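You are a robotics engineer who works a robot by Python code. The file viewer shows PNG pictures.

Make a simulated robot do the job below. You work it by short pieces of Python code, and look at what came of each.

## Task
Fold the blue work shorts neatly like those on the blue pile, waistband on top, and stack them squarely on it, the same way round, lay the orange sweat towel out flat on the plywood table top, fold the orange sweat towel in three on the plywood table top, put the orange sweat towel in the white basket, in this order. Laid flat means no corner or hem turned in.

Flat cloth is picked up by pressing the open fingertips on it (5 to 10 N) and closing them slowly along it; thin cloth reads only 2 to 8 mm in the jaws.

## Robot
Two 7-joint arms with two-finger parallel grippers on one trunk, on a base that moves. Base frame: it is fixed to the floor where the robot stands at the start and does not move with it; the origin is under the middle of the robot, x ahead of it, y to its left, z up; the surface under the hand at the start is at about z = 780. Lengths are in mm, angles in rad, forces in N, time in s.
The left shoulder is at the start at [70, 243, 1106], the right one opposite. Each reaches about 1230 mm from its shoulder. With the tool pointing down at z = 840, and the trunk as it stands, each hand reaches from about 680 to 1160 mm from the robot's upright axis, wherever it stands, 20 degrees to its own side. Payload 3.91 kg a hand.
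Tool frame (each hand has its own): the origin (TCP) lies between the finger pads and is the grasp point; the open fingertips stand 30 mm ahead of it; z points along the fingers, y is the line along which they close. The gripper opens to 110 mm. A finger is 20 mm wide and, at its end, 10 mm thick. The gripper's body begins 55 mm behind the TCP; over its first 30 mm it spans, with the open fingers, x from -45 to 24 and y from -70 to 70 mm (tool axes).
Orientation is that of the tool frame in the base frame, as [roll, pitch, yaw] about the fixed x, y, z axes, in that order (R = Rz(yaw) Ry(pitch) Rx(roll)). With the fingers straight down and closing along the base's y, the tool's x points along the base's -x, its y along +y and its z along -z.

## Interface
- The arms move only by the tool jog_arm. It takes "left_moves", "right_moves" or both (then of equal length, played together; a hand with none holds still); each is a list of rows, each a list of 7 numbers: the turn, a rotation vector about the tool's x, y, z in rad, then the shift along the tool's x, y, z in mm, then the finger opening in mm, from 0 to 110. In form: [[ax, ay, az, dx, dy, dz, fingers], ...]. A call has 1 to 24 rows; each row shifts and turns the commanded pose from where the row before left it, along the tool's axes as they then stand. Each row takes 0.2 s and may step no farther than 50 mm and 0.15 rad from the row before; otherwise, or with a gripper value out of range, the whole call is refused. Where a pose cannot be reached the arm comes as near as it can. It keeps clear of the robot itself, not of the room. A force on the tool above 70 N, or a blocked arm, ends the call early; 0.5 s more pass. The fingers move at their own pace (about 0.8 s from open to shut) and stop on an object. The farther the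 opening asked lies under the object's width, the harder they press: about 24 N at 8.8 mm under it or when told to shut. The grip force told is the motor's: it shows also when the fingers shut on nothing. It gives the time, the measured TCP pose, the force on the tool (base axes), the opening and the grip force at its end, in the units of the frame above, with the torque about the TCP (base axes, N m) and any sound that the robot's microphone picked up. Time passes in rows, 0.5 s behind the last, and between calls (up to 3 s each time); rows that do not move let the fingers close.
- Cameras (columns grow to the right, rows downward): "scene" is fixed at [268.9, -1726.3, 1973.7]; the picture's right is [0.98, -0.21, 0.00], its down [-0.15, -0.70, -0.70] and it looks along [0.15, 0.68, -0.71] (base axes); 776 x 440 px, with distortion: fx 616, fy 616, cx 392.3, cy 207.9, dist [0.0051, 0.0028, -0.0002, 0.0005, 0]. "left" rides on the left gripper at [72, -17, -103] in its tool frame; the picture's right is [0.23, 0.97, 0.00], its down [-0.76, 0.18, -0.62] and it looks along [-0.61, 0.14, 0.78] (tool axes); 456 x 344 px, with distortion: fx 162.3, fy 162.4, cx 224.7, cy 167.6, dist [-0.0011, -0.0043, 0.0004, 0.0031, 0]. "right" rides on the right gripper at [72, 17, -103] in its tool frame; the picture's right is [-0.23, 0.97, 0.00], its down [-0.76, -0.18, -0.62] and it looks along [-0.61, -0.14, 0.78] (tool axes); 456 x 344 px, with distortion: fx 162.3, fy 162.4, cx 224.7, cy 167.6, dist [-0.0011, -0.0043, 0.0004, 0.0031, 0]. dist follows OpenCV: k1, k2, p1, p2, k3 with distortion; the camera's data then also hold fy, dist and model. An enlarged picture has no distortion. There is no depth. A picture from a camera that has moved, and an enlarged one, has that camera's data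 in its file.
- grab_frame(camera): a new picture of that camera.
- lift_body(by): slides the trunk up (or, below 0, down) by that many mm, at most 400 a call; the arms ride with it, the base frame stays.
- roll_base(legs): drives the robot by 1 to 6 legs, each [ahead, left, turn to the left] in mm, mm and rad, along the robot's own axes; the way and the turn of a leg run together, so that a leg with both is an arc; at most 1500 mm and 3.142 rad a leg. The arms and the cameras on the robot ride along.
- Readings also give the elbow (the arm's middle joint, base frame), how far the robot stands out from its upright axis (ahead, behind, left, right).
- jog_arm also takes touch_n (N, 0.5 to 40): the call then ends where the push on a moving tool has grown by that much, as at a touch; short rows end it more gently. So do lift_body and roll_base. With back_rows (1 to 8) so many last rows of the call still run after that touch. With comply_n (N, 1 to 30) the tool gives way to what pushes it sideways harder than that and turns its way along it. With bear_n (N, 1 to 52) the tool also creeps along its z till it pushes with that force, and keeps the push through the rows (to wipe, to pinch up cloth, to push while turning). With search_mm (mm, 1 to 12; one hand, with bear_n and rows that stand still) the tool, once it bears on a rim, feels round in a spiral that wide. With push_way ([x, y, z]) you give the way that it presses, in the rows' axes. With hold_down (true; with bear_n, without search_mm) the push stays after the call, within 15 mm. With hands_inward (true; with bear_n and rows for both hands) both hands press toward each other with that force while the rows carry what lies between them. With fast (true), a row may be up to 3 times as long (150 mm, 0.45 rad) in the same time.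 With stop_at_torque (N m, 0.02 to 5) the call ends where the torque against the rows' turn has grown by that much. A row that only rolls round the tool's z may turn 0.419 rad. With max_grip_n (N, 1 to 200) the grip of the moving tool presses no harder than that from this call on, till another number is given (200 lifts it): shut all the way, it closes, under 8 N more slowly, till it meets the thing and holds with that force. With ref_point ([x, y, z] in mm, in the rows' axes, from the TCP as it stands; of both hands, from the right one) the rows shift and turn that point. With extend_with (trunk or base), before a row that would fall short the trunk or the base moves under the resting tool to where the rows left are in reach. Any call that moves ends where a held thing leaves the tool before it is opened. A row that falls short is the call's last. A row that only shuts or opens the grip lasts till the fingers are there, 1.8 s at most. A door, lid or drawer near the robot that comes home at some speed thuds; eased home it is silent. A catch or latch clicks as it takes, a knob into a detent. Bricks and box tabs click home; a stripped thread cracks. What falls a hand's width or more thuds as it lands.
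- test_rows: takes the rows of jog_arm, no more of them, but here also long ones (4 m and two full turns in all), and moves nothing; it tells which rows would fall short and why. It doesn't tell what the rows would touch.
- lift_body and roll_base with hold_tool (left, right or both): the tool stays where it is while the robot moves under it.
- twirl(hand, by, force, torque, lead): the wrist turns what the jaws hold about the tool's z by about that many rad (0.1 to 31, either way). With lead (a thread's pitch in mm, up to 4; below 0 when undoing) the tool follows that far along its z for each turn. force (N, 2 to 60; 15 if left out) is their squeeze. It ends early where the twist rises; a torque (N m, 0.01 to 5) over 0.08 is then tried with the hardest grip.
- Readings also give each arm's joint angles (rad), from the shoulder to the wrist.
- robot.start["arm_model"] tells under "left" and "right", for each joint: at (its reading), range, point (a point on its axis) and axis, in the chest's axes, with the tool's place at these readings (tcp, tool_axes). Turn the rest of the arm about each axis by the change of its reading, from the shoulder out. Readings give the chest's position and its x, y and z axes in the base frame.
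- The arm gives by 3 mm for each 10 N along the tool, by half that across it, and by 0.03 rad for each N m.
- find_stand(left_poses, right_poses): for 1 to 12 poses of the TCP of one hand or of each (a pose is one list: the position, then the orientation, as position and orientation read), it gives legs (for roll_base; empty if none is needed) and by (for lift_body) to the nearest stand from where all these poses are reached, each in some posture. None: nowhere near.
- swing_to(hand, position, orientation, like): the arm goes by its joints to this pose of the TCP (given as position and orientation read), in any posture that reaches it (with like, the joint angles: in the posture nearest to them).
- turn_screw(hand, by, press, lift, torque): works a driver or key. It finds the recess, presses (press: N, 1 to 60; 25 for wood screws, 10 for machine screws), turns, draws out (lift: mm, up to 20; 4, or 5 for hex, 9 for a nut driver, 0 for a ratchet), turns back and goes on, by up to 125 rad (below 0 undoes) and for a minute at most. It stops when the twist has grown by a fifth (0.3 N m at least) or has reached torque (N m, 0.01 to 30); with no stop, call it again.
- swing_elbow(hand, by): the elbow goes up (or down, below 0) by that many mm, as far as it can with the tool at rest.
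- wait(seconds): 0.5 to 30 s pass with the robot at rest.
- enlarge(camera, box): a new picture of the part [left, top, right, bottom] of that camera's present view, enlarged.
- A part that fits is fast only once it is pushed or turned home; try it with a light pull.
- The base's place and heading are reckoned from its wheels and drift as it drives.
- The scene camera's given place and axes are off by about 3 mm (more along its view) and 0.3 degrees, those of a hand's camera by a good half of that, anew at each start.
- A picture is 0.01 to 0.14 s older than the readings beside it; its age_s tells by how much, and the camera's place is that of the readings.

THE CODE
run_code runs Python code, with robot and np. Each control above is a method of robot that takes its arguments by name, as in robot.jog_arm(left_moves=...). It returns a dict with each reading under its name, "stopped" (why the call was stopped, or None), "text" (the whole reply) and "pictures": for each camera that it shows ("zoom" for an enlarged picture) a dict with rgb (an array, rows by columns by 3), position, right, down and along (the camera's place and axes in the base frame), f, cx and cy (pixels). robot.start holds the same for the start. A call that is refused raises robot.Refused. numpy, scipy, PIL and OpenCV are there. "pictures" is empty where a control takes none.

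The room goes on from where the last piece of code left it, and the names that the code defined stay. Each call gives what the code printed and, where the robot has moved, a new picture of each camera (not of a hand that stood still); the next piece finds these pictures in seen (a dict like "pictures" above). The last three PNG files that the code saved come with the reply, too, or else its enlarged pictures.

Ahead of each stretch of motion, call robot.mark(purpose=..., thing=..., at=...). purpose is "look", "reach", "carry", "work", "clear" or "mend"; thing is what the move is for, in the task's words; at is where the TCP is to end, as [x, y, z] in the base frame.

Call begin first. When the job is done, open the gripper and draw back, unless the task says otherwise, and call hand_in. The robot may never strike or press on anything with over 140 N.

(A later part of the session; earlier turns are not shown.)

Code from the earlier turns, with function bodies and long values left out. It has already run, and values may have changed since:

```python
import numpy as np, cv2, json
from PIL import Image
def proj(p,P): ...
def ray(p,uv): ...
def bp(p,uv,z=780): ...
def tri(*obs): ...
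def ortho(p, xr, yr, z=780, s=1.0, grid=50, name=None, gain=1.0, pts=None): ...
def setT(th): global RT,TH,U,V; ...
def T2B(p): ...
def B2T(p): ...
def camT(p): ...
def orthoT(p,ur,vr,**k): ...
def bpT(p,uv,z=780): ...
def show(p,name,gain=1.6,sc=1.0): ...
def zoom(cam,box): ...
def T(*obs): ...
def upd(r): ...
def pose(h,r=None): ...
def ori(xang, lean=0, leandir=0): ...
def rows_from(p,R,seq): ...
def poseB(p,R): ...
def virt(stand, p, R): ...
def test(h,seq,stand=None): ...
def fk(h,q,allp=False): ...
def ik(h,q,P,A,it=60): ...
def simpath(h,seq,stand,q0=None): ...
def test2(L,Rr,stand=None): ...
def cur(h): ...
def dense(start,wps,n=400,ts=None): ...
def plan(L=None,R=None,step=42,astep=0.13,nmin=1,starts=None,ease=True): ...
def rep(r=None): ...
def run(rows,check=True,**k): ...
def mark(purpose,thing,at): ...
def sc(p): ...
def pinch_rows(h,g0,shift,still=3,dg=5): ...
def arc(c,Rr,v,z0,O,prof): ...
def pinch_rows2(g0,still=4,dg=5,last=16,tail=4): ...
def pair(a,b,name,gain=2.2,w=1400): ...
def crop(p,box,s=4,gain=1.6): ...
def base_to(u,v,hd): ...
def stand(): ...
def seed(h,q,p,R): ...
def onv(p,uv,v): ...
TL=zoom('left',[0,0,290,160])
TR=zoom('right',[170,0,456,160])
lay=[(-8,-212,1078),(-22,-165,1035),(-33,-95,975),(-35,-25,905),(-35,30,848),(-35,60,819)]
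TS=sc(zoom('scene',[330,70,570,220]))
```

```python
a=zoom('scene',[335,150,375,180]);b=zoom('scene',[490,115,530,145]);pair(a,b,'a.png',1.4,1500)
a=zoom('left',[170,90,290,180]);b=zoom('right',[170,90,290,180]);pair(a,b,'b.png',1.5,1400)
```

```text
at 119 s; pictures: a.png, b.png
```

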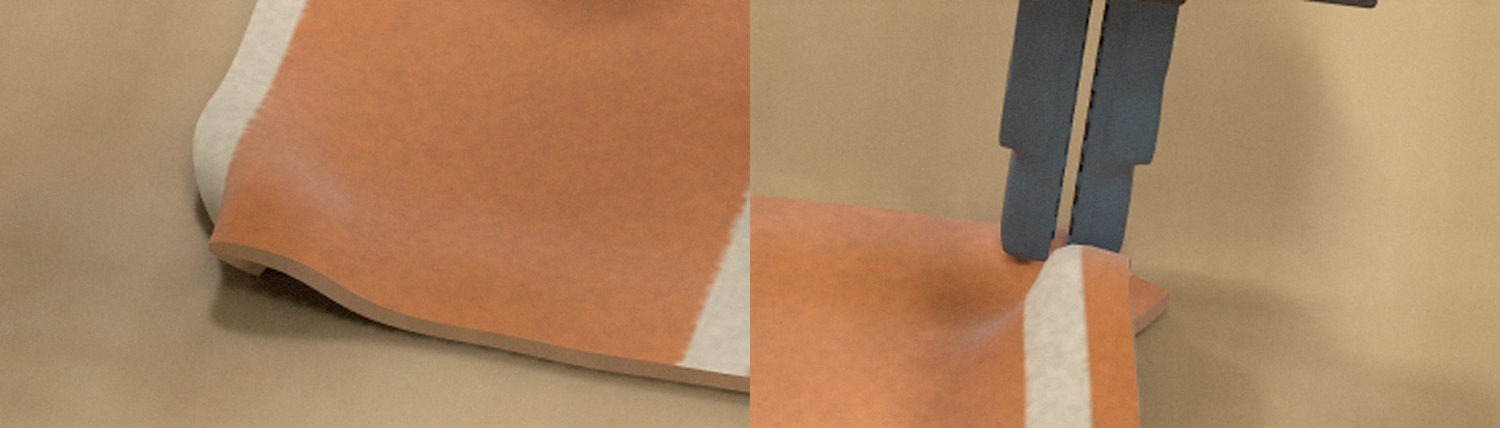

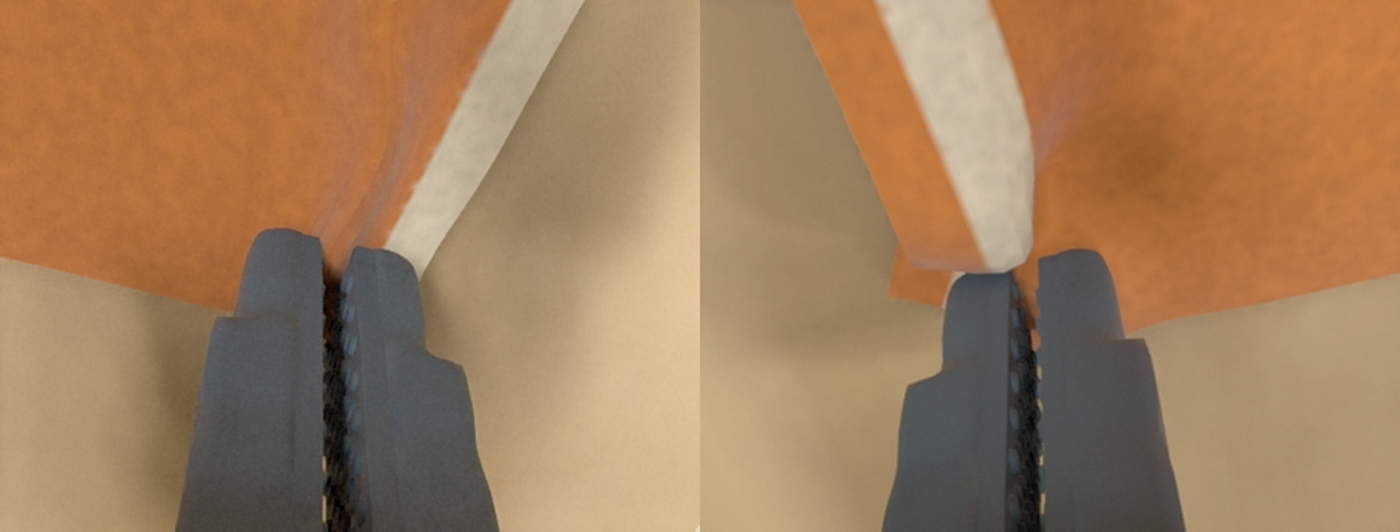

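```python
mark('clear','orange sweat towel',(960,30,910))
Lw=[((541,61,818),ori(270),18),((533,62,819),ori(270),34),((530,62,845),ori(270),36),((535,62,915),ori(270),36)]
Rw=[((975,61,819),ori(270,1,0),18),((982,63,821),ori(270,3,0),34),((984,62,847),ori(270,4,0),36),((945,15,915),ori(270),34)]
r=run(plan(Lw,Rw,step=14))
TS=sc(zoom('scene',[330,90,540,210]));show(TS,'a.png',1.4,1.9)
a=zoom('scene',[335,150,375,180]);b=zoom('scene',[490,115,530,145]);pair(a,b,'b.png',1.4,1500)
```

```text
stopped: None  t= 122.2
left [534.7  61.1 915.2] z [-0. -0. -1.] xang -90 F [0.2 0.5 0. ] g 35.1 0.1 q [ 1.25  1.06 -1.69  2.4  -1.98  1.42 -0.12]
right [945.7  13.9 913.8] z [-0.  0. -1.] xang -90 F [0.1 0.3 0.3] g 34.7 0.0 q [ 1.3  -0.   -1.47  1.    1.28 -1.5  -0.63]
at 122 s; pictures: scene, right, left, a.png, b.png
```

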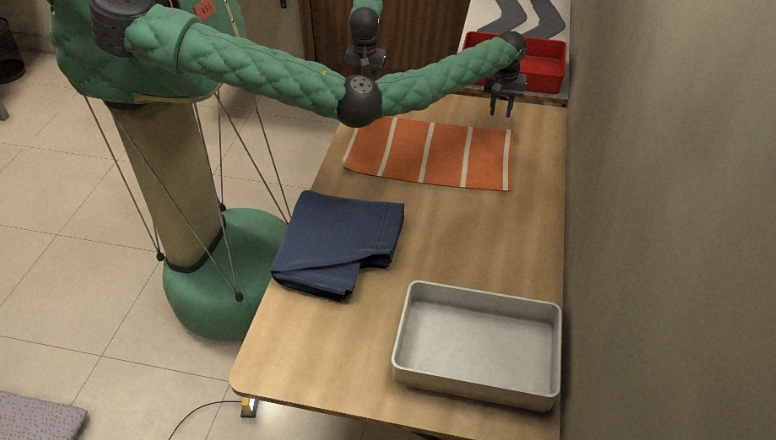

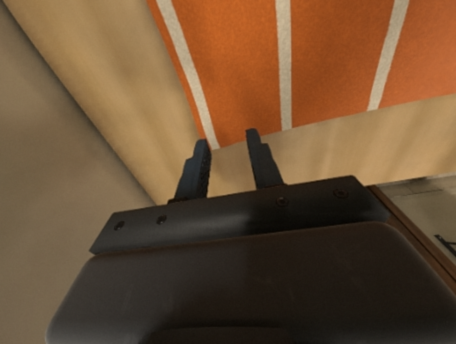

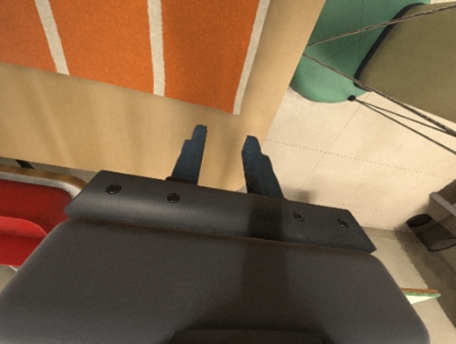

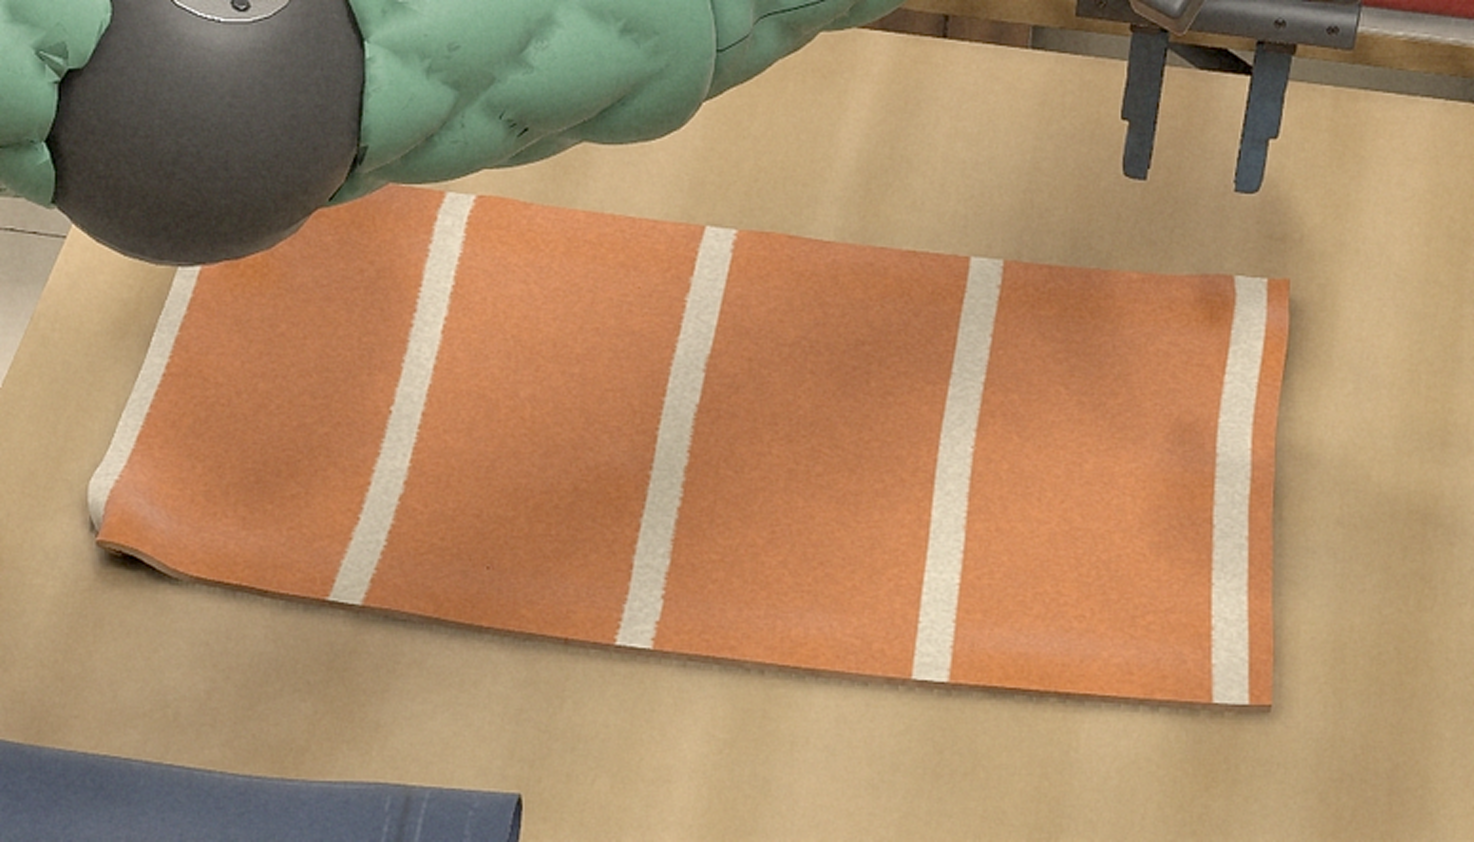

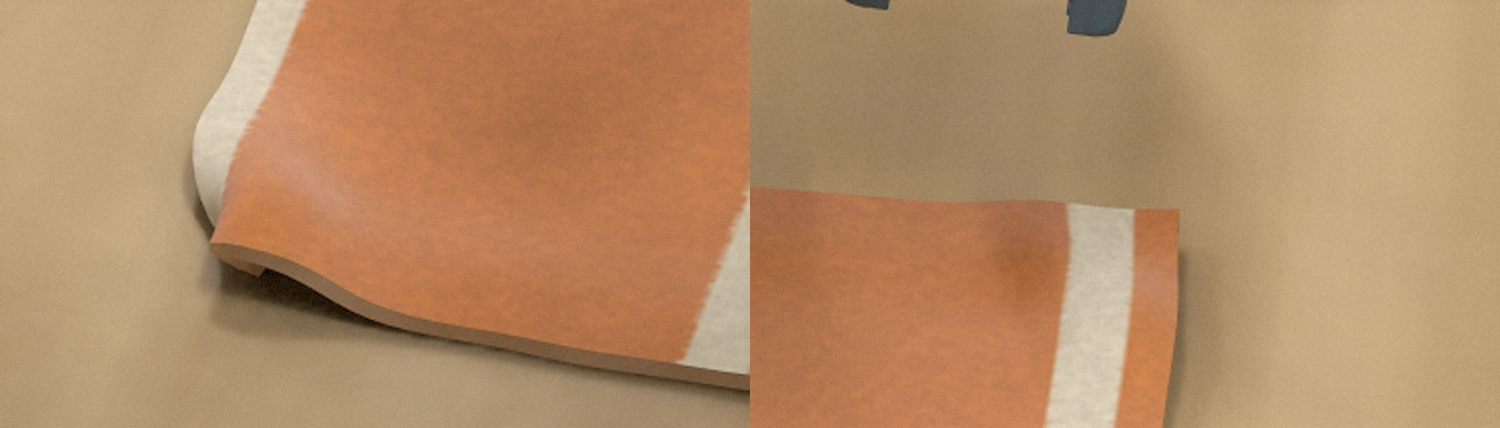

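```python
orthoT(TS,(460,1060),(-240,120),z=785,s=2.4,grid=20,gain=1.3,name='a.png')
ll=robot.grab_frame(camera='left')['pictures']['left']
print('A',bpT(ll,(239,115),785).round())
```

```text
A [510.  69. 785.]
at 122 s; pictures: a.png
```

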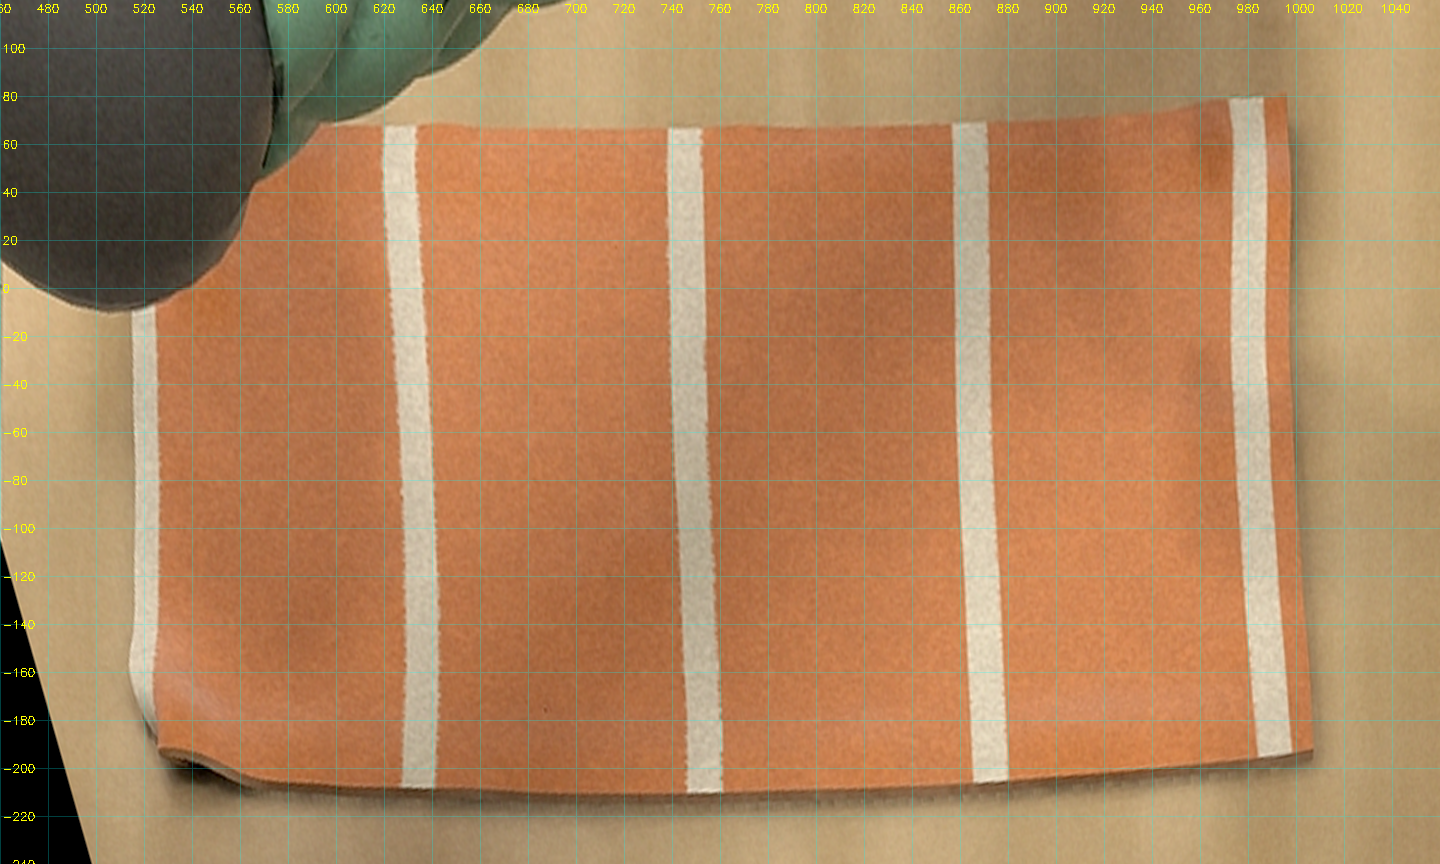

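```python
mark('mend','orange sweat towel',(577,-172,814))
r=run(plan([((545,80,935),ori(270),34),((548,90,945),ori(270),34),((548,90,945),ori(270),34)],[((700,-140,905),ori(280),33),((585,-171,855),ori(287),33),((577,-172,818),ori(287),33)],step=42) if False else plan(None,[((700,-140,905),ori(280),33),((585,-171,855),ori(287),33),((577,-172,818),ori(287),33)],step=42))
if r is not None:
    show(zoom('right',[150,50,330,190]),'a.png',1.4,2)
```

```text
stopped: None  t= 125.3
left [535.2  60.8 914.8] z [-0. -0. -1.] xang -90 F [0.2 0.3 0. ] g 35.1 0.1 q [ 1.27  1.06 -1.71  2.4  -1.98  1.41 -0.13]
right [ 577.  -171.5  818.9] z [-0. -0. -1.] xang -73 F [-0.1 -0.1  0.5] g 34.7 0.0 q [ 1.1   0.57 -1.65  2.08  1.06 -1.48 -0.38]
at 125 s; pictures: scene, right, a.png
```

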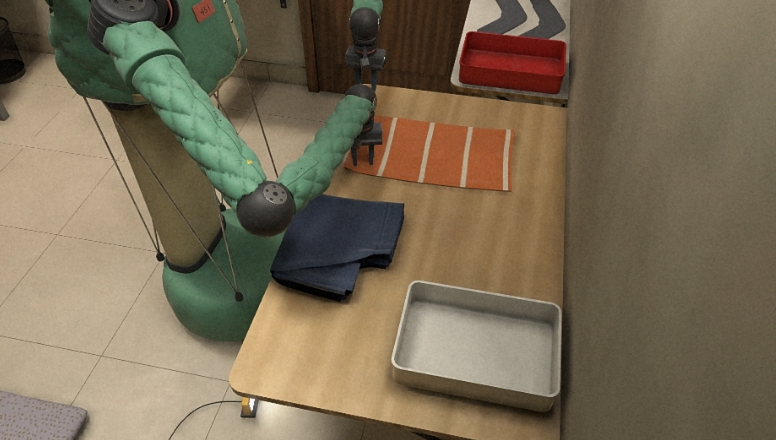

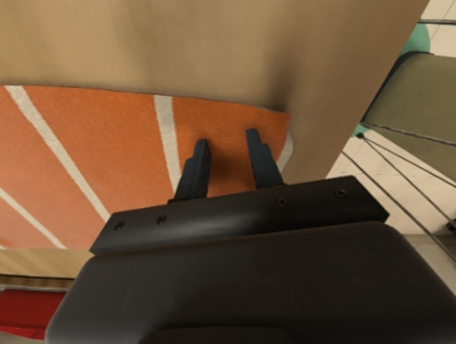

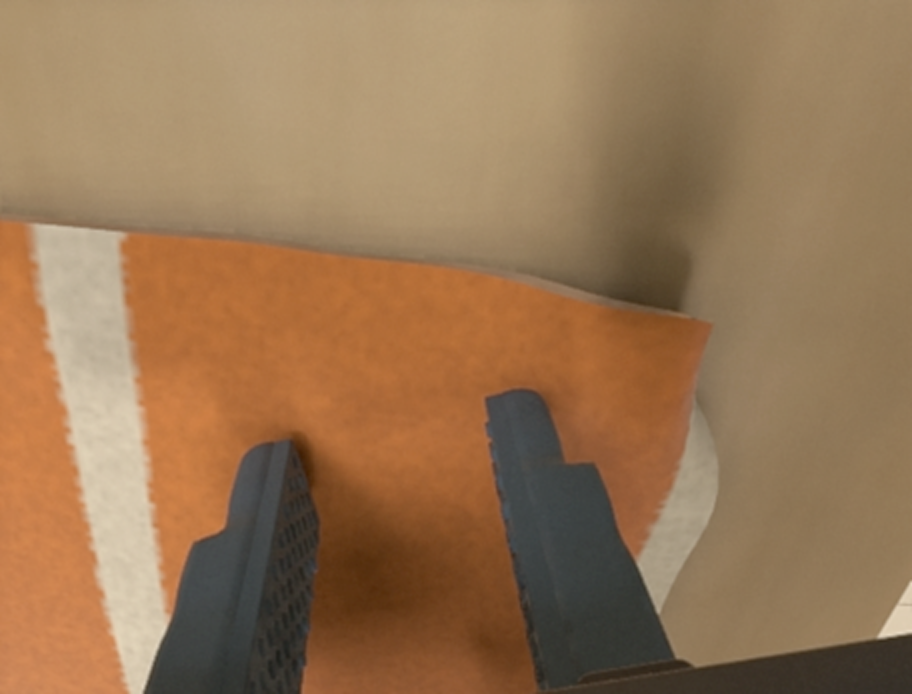

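```python
def pinch_rows3(h,g0,shift,still=3,dg=4,last=16,tail=4):
    p,R,_=cur(h); gs=list(np.arange(g0-dg,last-0.1,-dg))+[0]
    rows=[[0,0,0,0,0,0,float(g0)]]*still; prev=g0
    for g in gs:
        f=(prev-max(g,8))/(g0-8); prev=g
        rows=rows+[[0,0,0,*map(float,R.T@(np.array(shift,float)*f)),float(g)]]
    return rows+[[0,0,0,0,0,0,0]]*(tail-1)
mark('mend','orange sweat towel',(589,-168,813))
r=run({'right_moves':pinch_rows3('right',34,(12,3.5,0))},check=False,bear_n=7)
show(zoom('right',[170,60,330,180]),'a.png',1.4,2)
show(zoom('scene',[335,145,385,180]),'b.png',1.4,1.3)
```

```text
stopped: None  t= 127.6
left [534.8  60.7 914.9] z [-0. -0. -1.] xang -90 F [ 0.1  0.6 -0.2] g 35.1 0.0 q [ 1.27  1.06 -1.71  2.4  -1.97  1.41 -0.13]
right [ 588.2 -167.7  812.8] z [-0.  0. -1.] xang -73 F [-1.7 -0.9  6.7] g 4.9 15.8 q [ 1.1   0.56 -1.65  2.05  1.05 -1.47 -0.4 ]
at 128 s; pictures: scene, right, a.png, b.png
```

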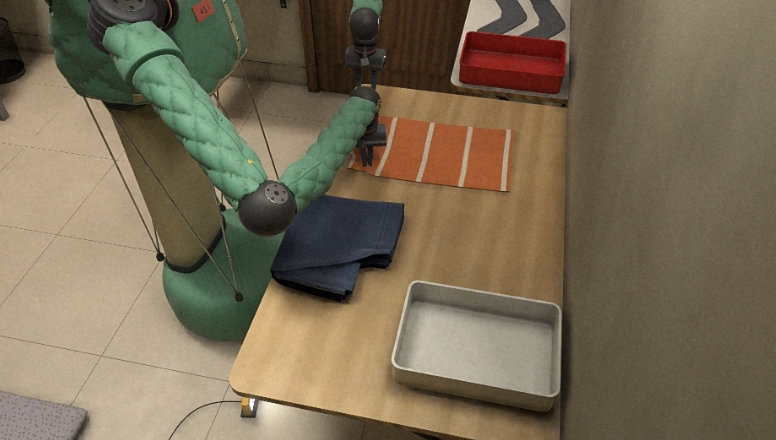

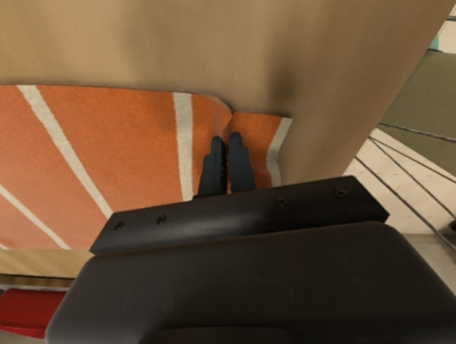

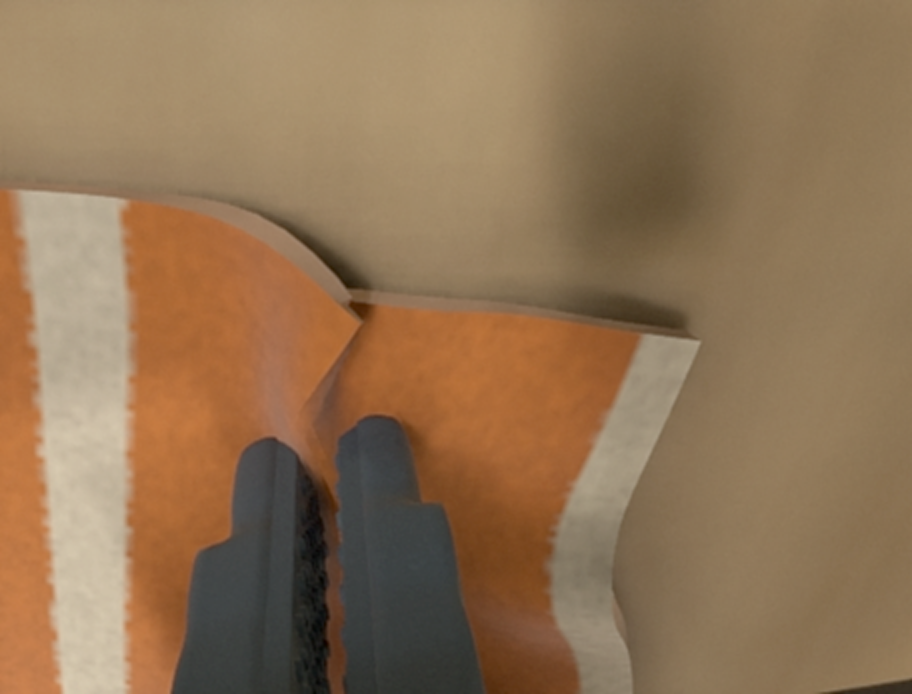

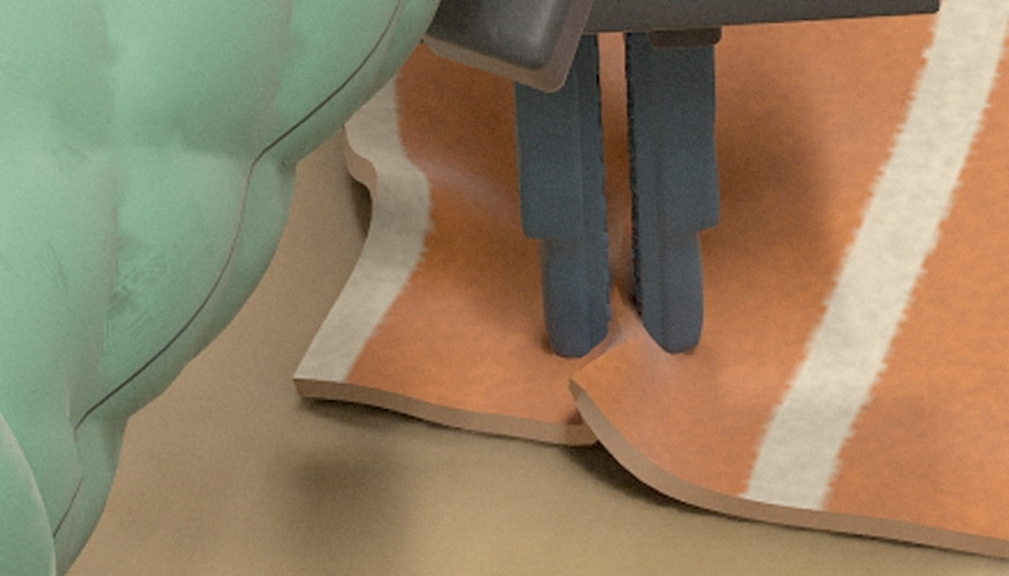

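```python
p,R,_=cur('right'); d=R.T@np.array([-0.956,-0.292,0])
rows=[[0,0,0,*map(float,d*s+np.array([0,0,dz])),float(g)] for g,s,dz in [(14,3,-0.8),(20,3,0),(26,3,0),(32,3,0),(37,3,0),(37,0,0)]]
mark('mend','orange sweat towel',(573,-172,814))
r=run({'right_moves':rows},check=False)
show(zoom('right',[150,50,330,190]),'a.png',1.4,2)
```

```text
stopped: None  t= 129.1
left [534.9  60.7 915. ] z [-0. -0. -1.] xang -90 F [ 0.1  0.2 -0.1] g 35.1 0.1 q [ 1.27  1.06 -1.71  2.4  -1.98  1.41 -0.13]
right [ 575.2 -172.1  812.7] z [ 0.  0. -1.] xang -73 F [2.3 0.6 6.8] g 36.7 0.0 q [ 1.09  0.57 -1.65  2.08  1.04 -1.47 -0.38]
at 129 s; pictures: scene, right, a.png
```

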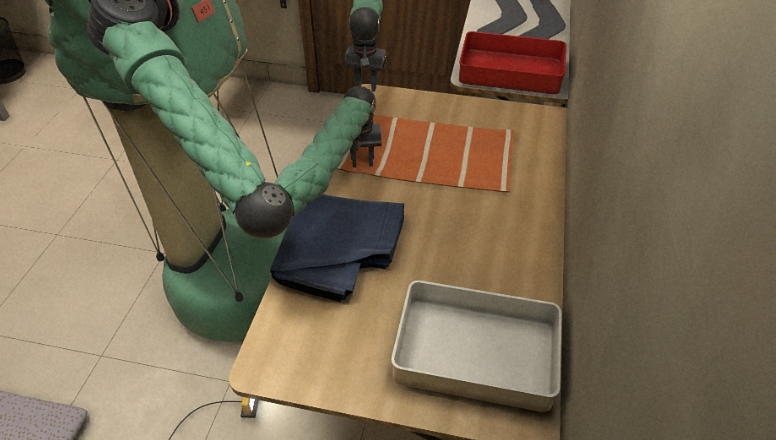

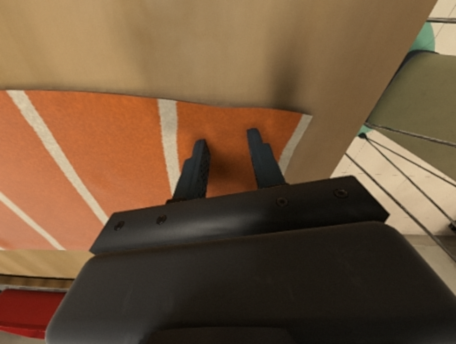

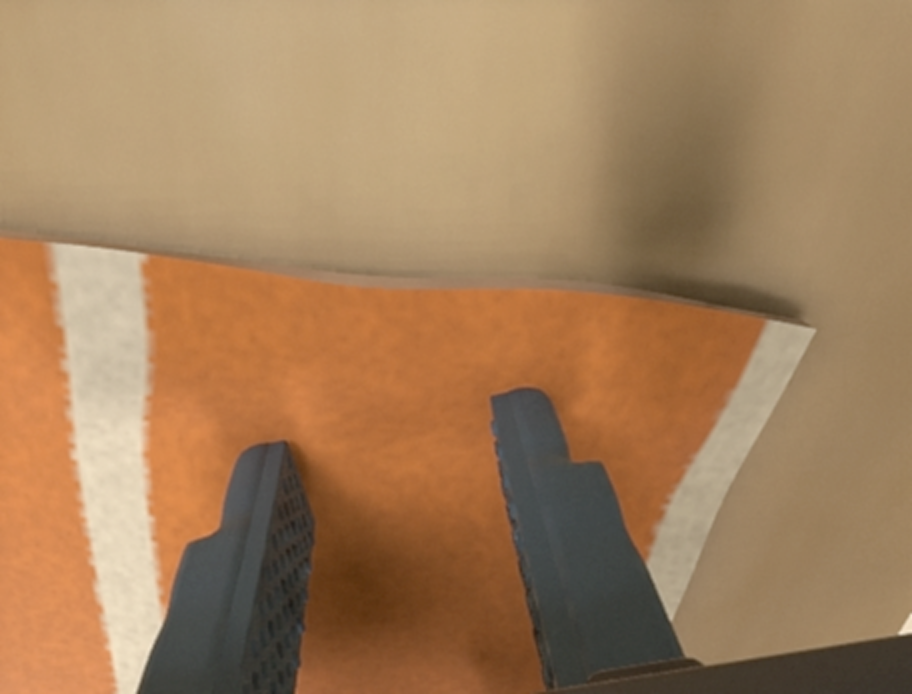

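```python
mark('clear','orange sweat towel',(540,-188,915))
r=run(plan(None,[((574,-172,840),ori(286),36),((540,-188,915),ori(272),32)],step=30))
r=upd(robot.wait(seconds=2))
TS=sc(zoom('scene',[330,90,540,210]));show(TS,'a.png',1.4,1.9)
orthoT(TS,(460,1060),(-240,120),z=785,s=2.4,grid=20,gain=1.3,name='b.png')
HL=zoom('left',[130,0,350,166]);HR=zoom('right',[130,30,350,196])
a=orthoT(HL,(470,650),(-40,110),z=785,s=3.5,grid=20,gain=1.3)
b=orthoT(HR,(470,650),(-240,-90),z=785,s=3.5,grid=20,gain=1.3)
Image.fromarray(np.hstack([a,b])).save('c.png')
```

```text
stopped: None  t= 131.2
left [534.9  60.7 914.9] z [-0. -0. -1.] xang -90 F [0.2 0.4 0.1] g 35.1 0.1 q [ 1.27  1.06 -1.71  2.4  -1.98  1.41 -0.13]
right [ 539.6 -188.1  913.3] z [-0. -0. -1.] xang -88 F [0.  0.  0.5] g 30.8 0.0 q [ 1.14  0.62 -1.55  2.25  1.14 -1.61 -0.05]
at 133 s; pictures: scene, right, a.png, b.png, c.png
```

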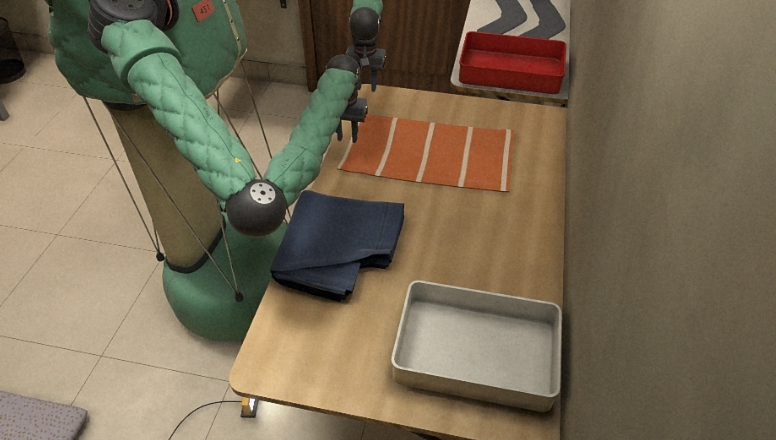

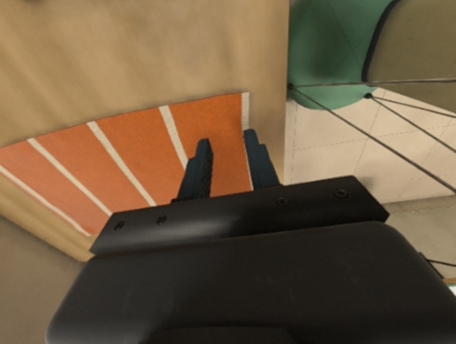

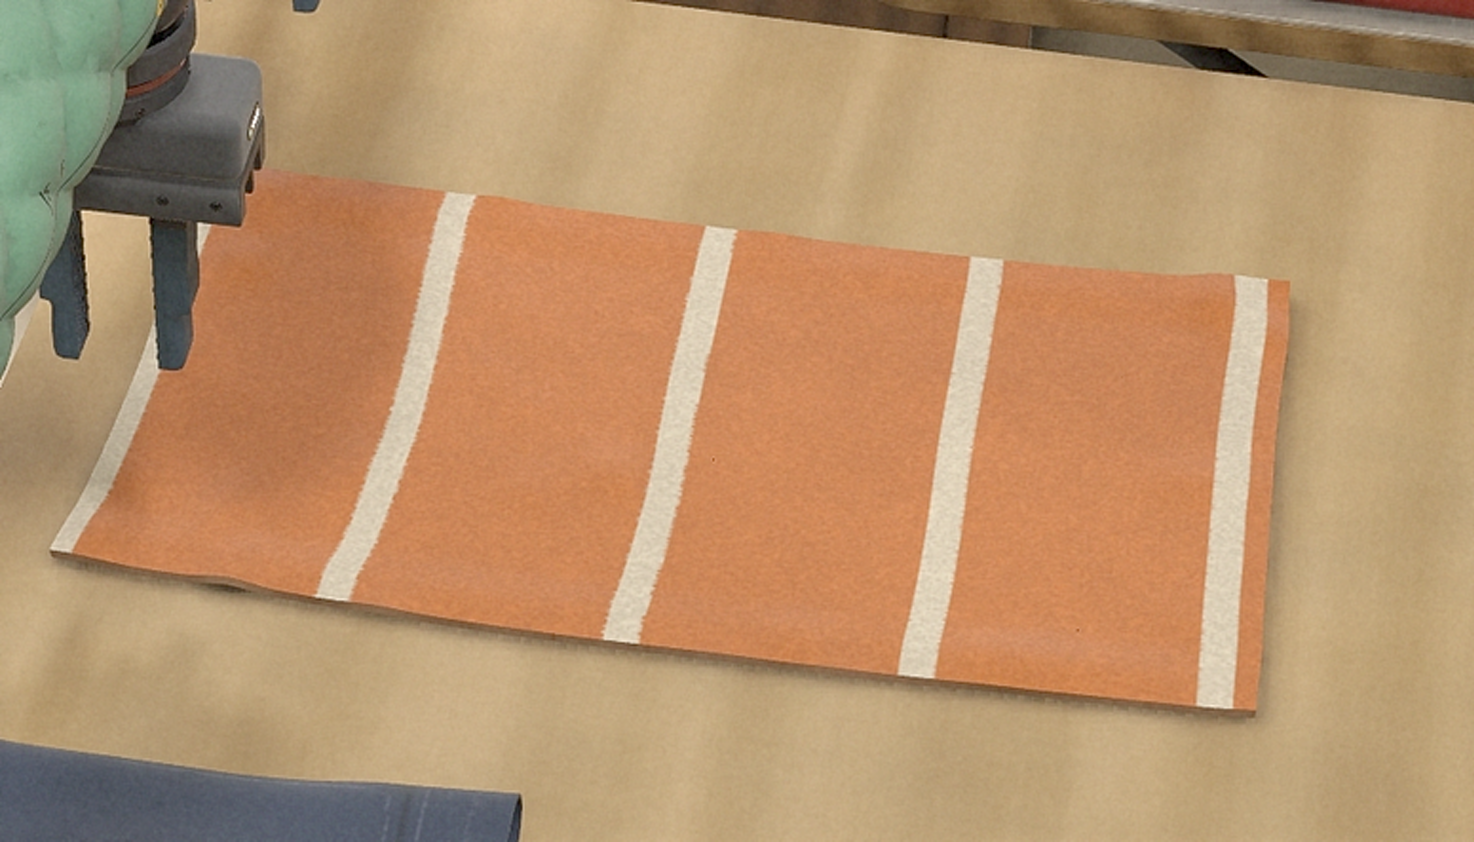

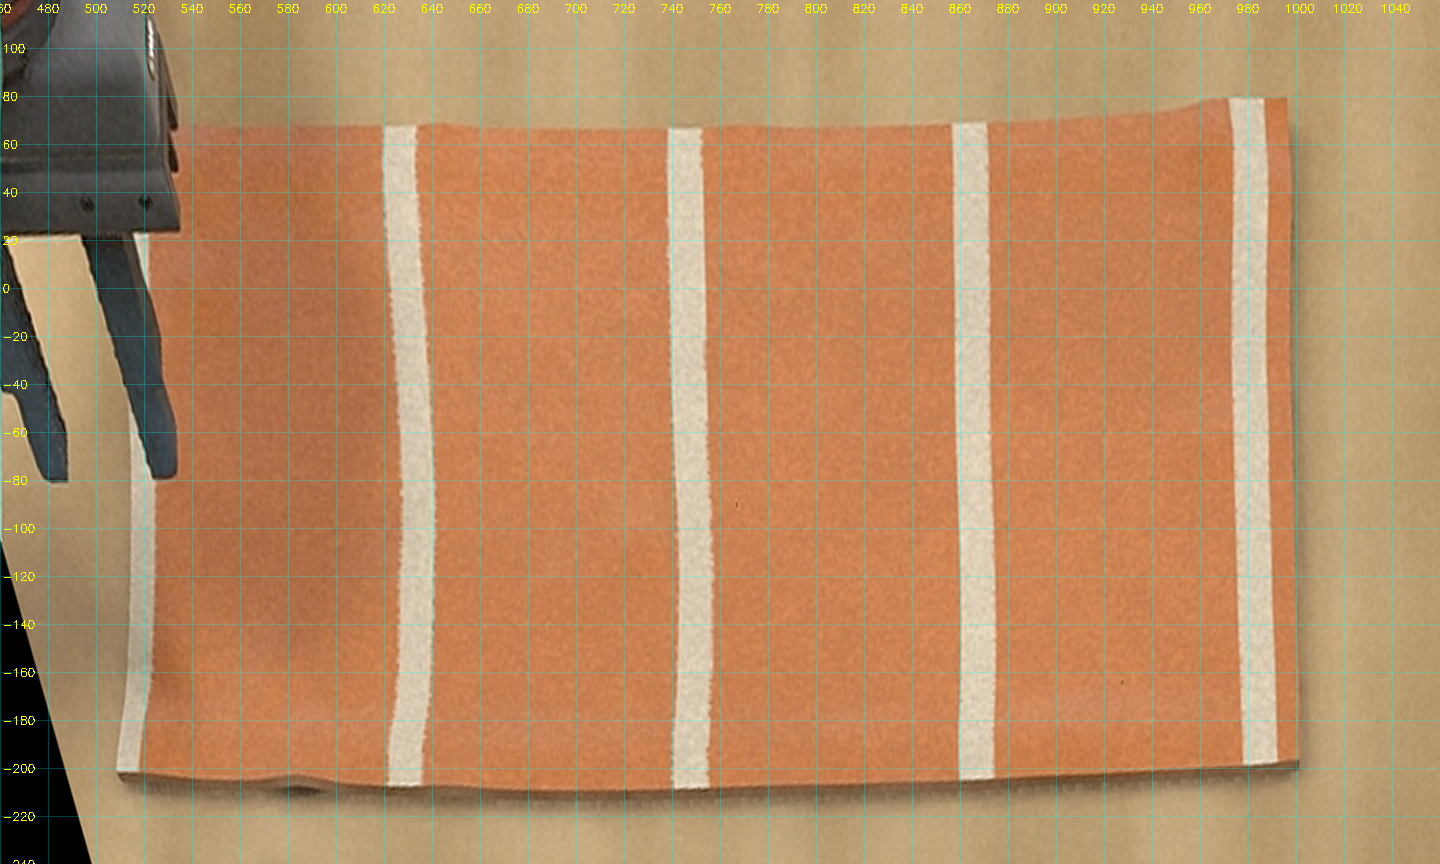

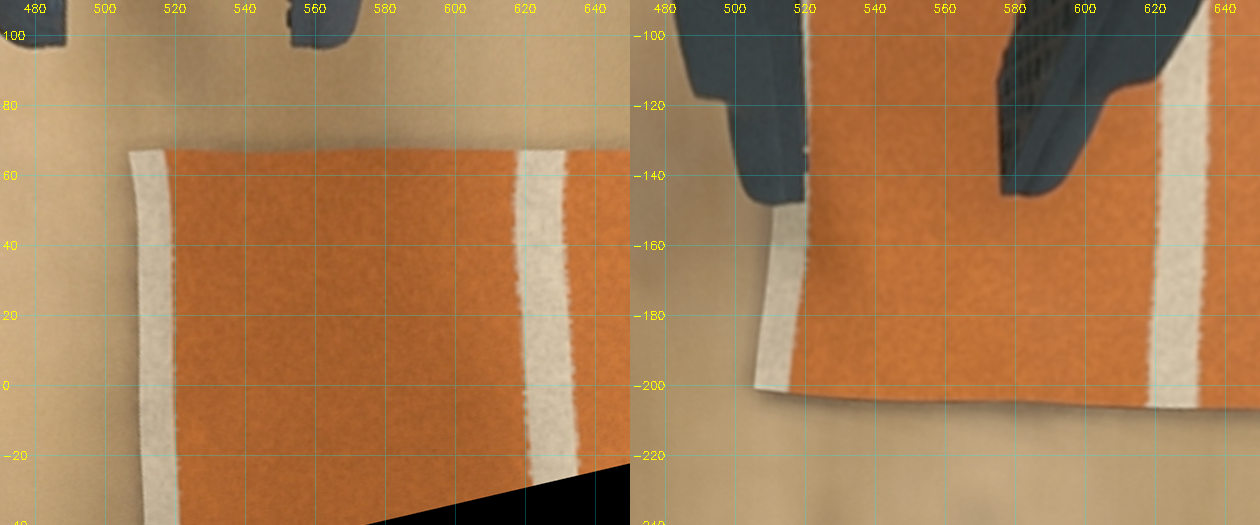

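```python
show(zoom('scene',[485,118,525,143]),'a.png',1.3,1.6)
a=zoom('right',[40,180,130,260]);b=zoom('left',[0,0,100,75]);pair(a,b,'b.png',1.4,1400)
```

```text
at 133 s; pictures: a.png, b.png
```

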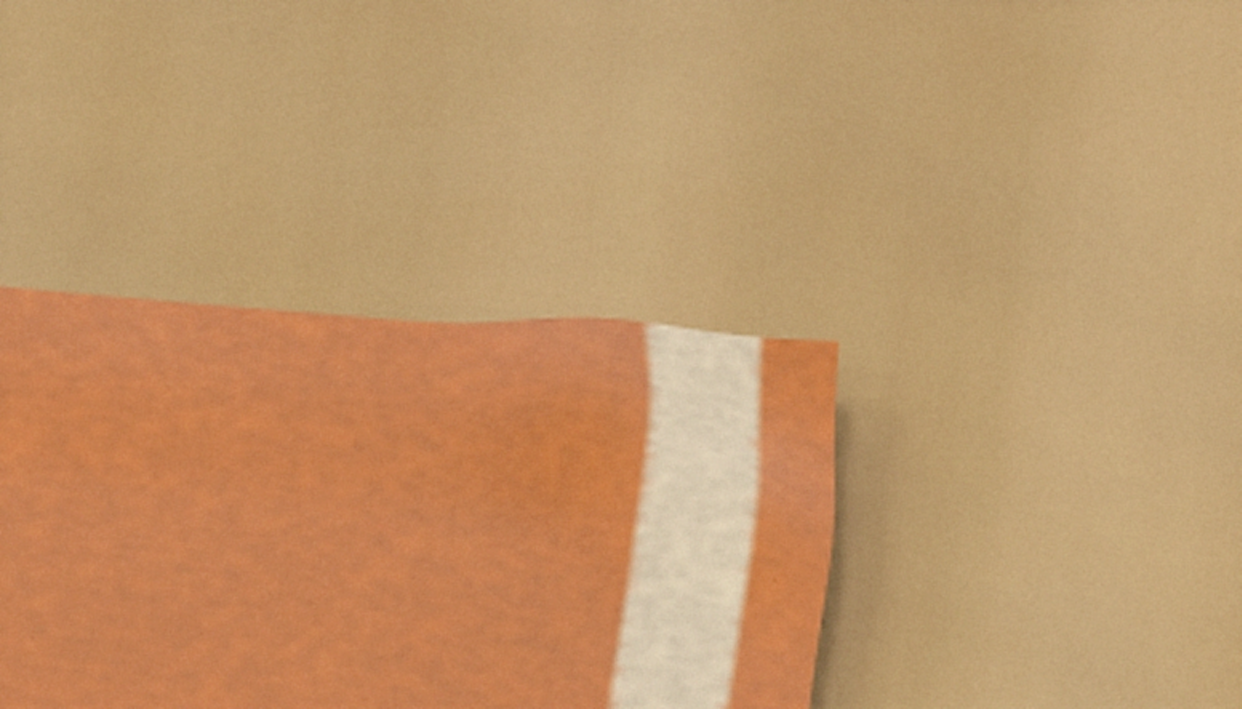

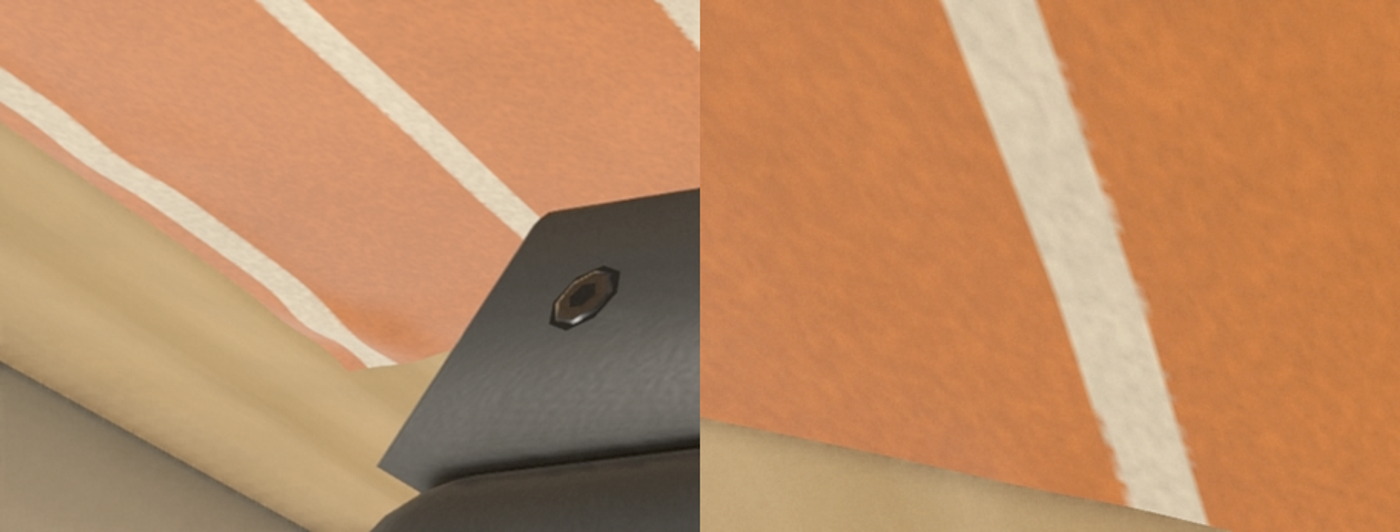

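```python
zs=sc(zoom('scene',[485,118,525,143])); zr=zoom('right',[40,180,130,260]); k=700/456
print('C',T((zs,(838/1.6,342/1.6)),(zr,(358/k,371/k))))
print('stripe end in',T((zs,(645/1.6,323/1.6)),(zr,(398/k,364/k))))
zr2=zoom('right',[0,110,100,190]); show(zr2,'a.png',1.3,2)
zs2=sc(zoom('scene',[485,170,525,195])); show(zs2,'b.png',1.3,1.3)
# the same corner as it lay before it was picked, and right after release
print(bpT(zs2,(388,221),785))
```

```text
C (array([996.5,  87.8, 779.7]), array([0.7, 0.7]))
stripe end in (array([972.1,  83.4, 781.8]), array([0.5, 0.5]))
[ 987.71495476 -162.91729626  785.        ]
at 133 s; pictures: a.png, b.png
```

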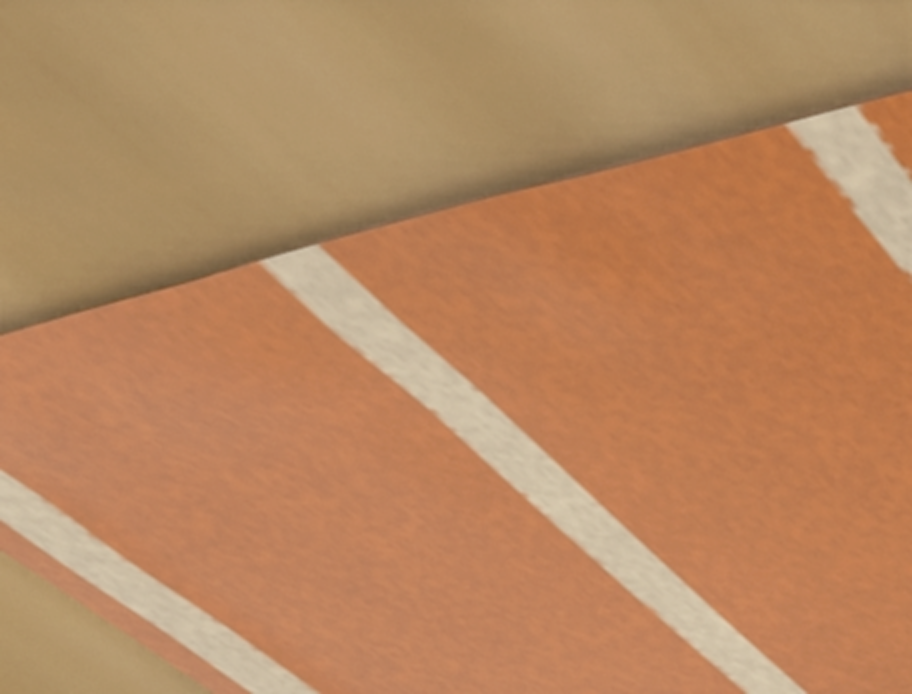

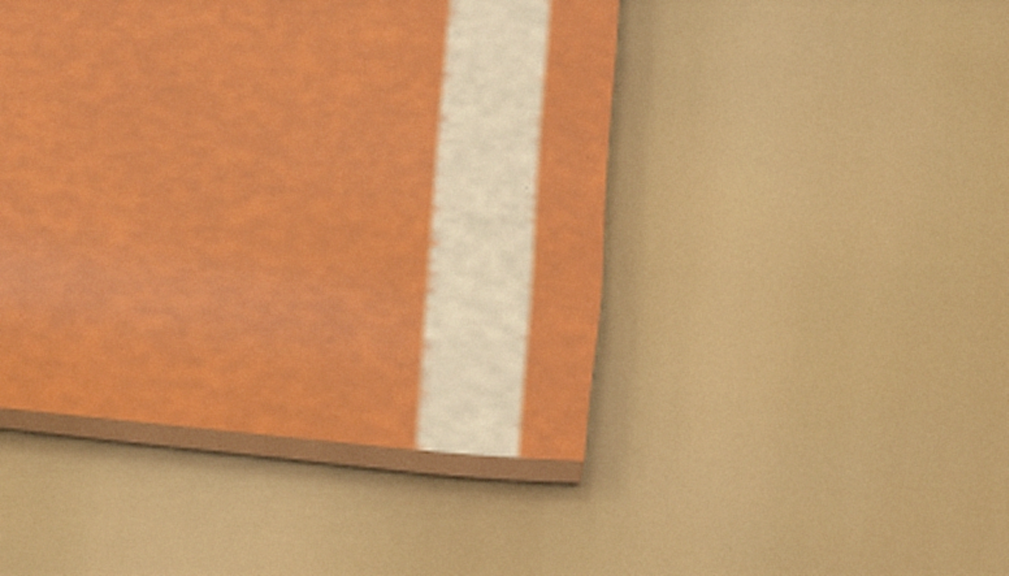

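```python
def tipw(u,v,z,O,g=0): return (np.array([u,v,z],float)-30*O[:,2],O,g)
f1=[(552,812,4),(580,855,12),(620,880,20),(661,886,28),(705,873,37),(742,840,45),(761,807,50)]
pre=lambda v:[((532,v,860),ori(270),32),((532,v,818),ori(270),32)]
Lf=[tipw(u,52,z,ori(270,l,180)) for u,z,l in f1];Rf=[tipw(u,-187,z,ori(270,l,180)) for u,z,l in f1]
t=test2(pre(52)+Lf,pre(-187)+Rf);print(t)
if 'every row' in t:
    mark('reach','orange sweat towel',(532,-187,814))
    r=run(plan(pre(52),pre(-187),step=30))
    mark('work','orange sweat towel',(544,-187,813))
    r=run({'left_moves':pinch_rows3('left',32,(12,0,0)),'right_moves':pinch_rows3('right',32,(12,0,0))},check=False,bear_n=7)
    a=zoom('left',[160,80,300,185]);b=zoom('right',[160,80,300,185]);pair(a,b,'b.png',1.4,1400)
```

```text
every row is in reach
stopped: None  t= 134.7
left [532.1  51.8 818.4] z [ 0. -0. -1.] xang -91 F [ 0.1  0.1 -0.1] g 32.0 0.2 q [ 1.15  1.   -1.78  2.3  -2.14  1.32 -0.12]
right [ 532.1 -186.7  817.7] z [ 0.  0. -1.] xang -90 F [ 0.  -0.1  0.4] g 30.8 0.1 q [ 1.03  0.62 -1.62  2.17  0.99 -1.52 -0.06]
stopped: None  t= 137.0
left [543.4  51.6 813.7] z [ 0.01 -0.   -1.  ] xang -90 F [-2.4  0.   7.1] g 6.8 3.7 q [ 1.14  0.99 -1.77  2.27 -2.14  1.31 -0.13]
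right [ 543.9 -186.7  813. ] z [-0. -0. -1.] xang -90 F [-2.   0.3  6.8] g 4.3 22.7 q [ 1.03  0.61 -1.62  2.14  1.   -1.51 -0.08]
at 137 s; pictures: scene, right, left, b.png
```

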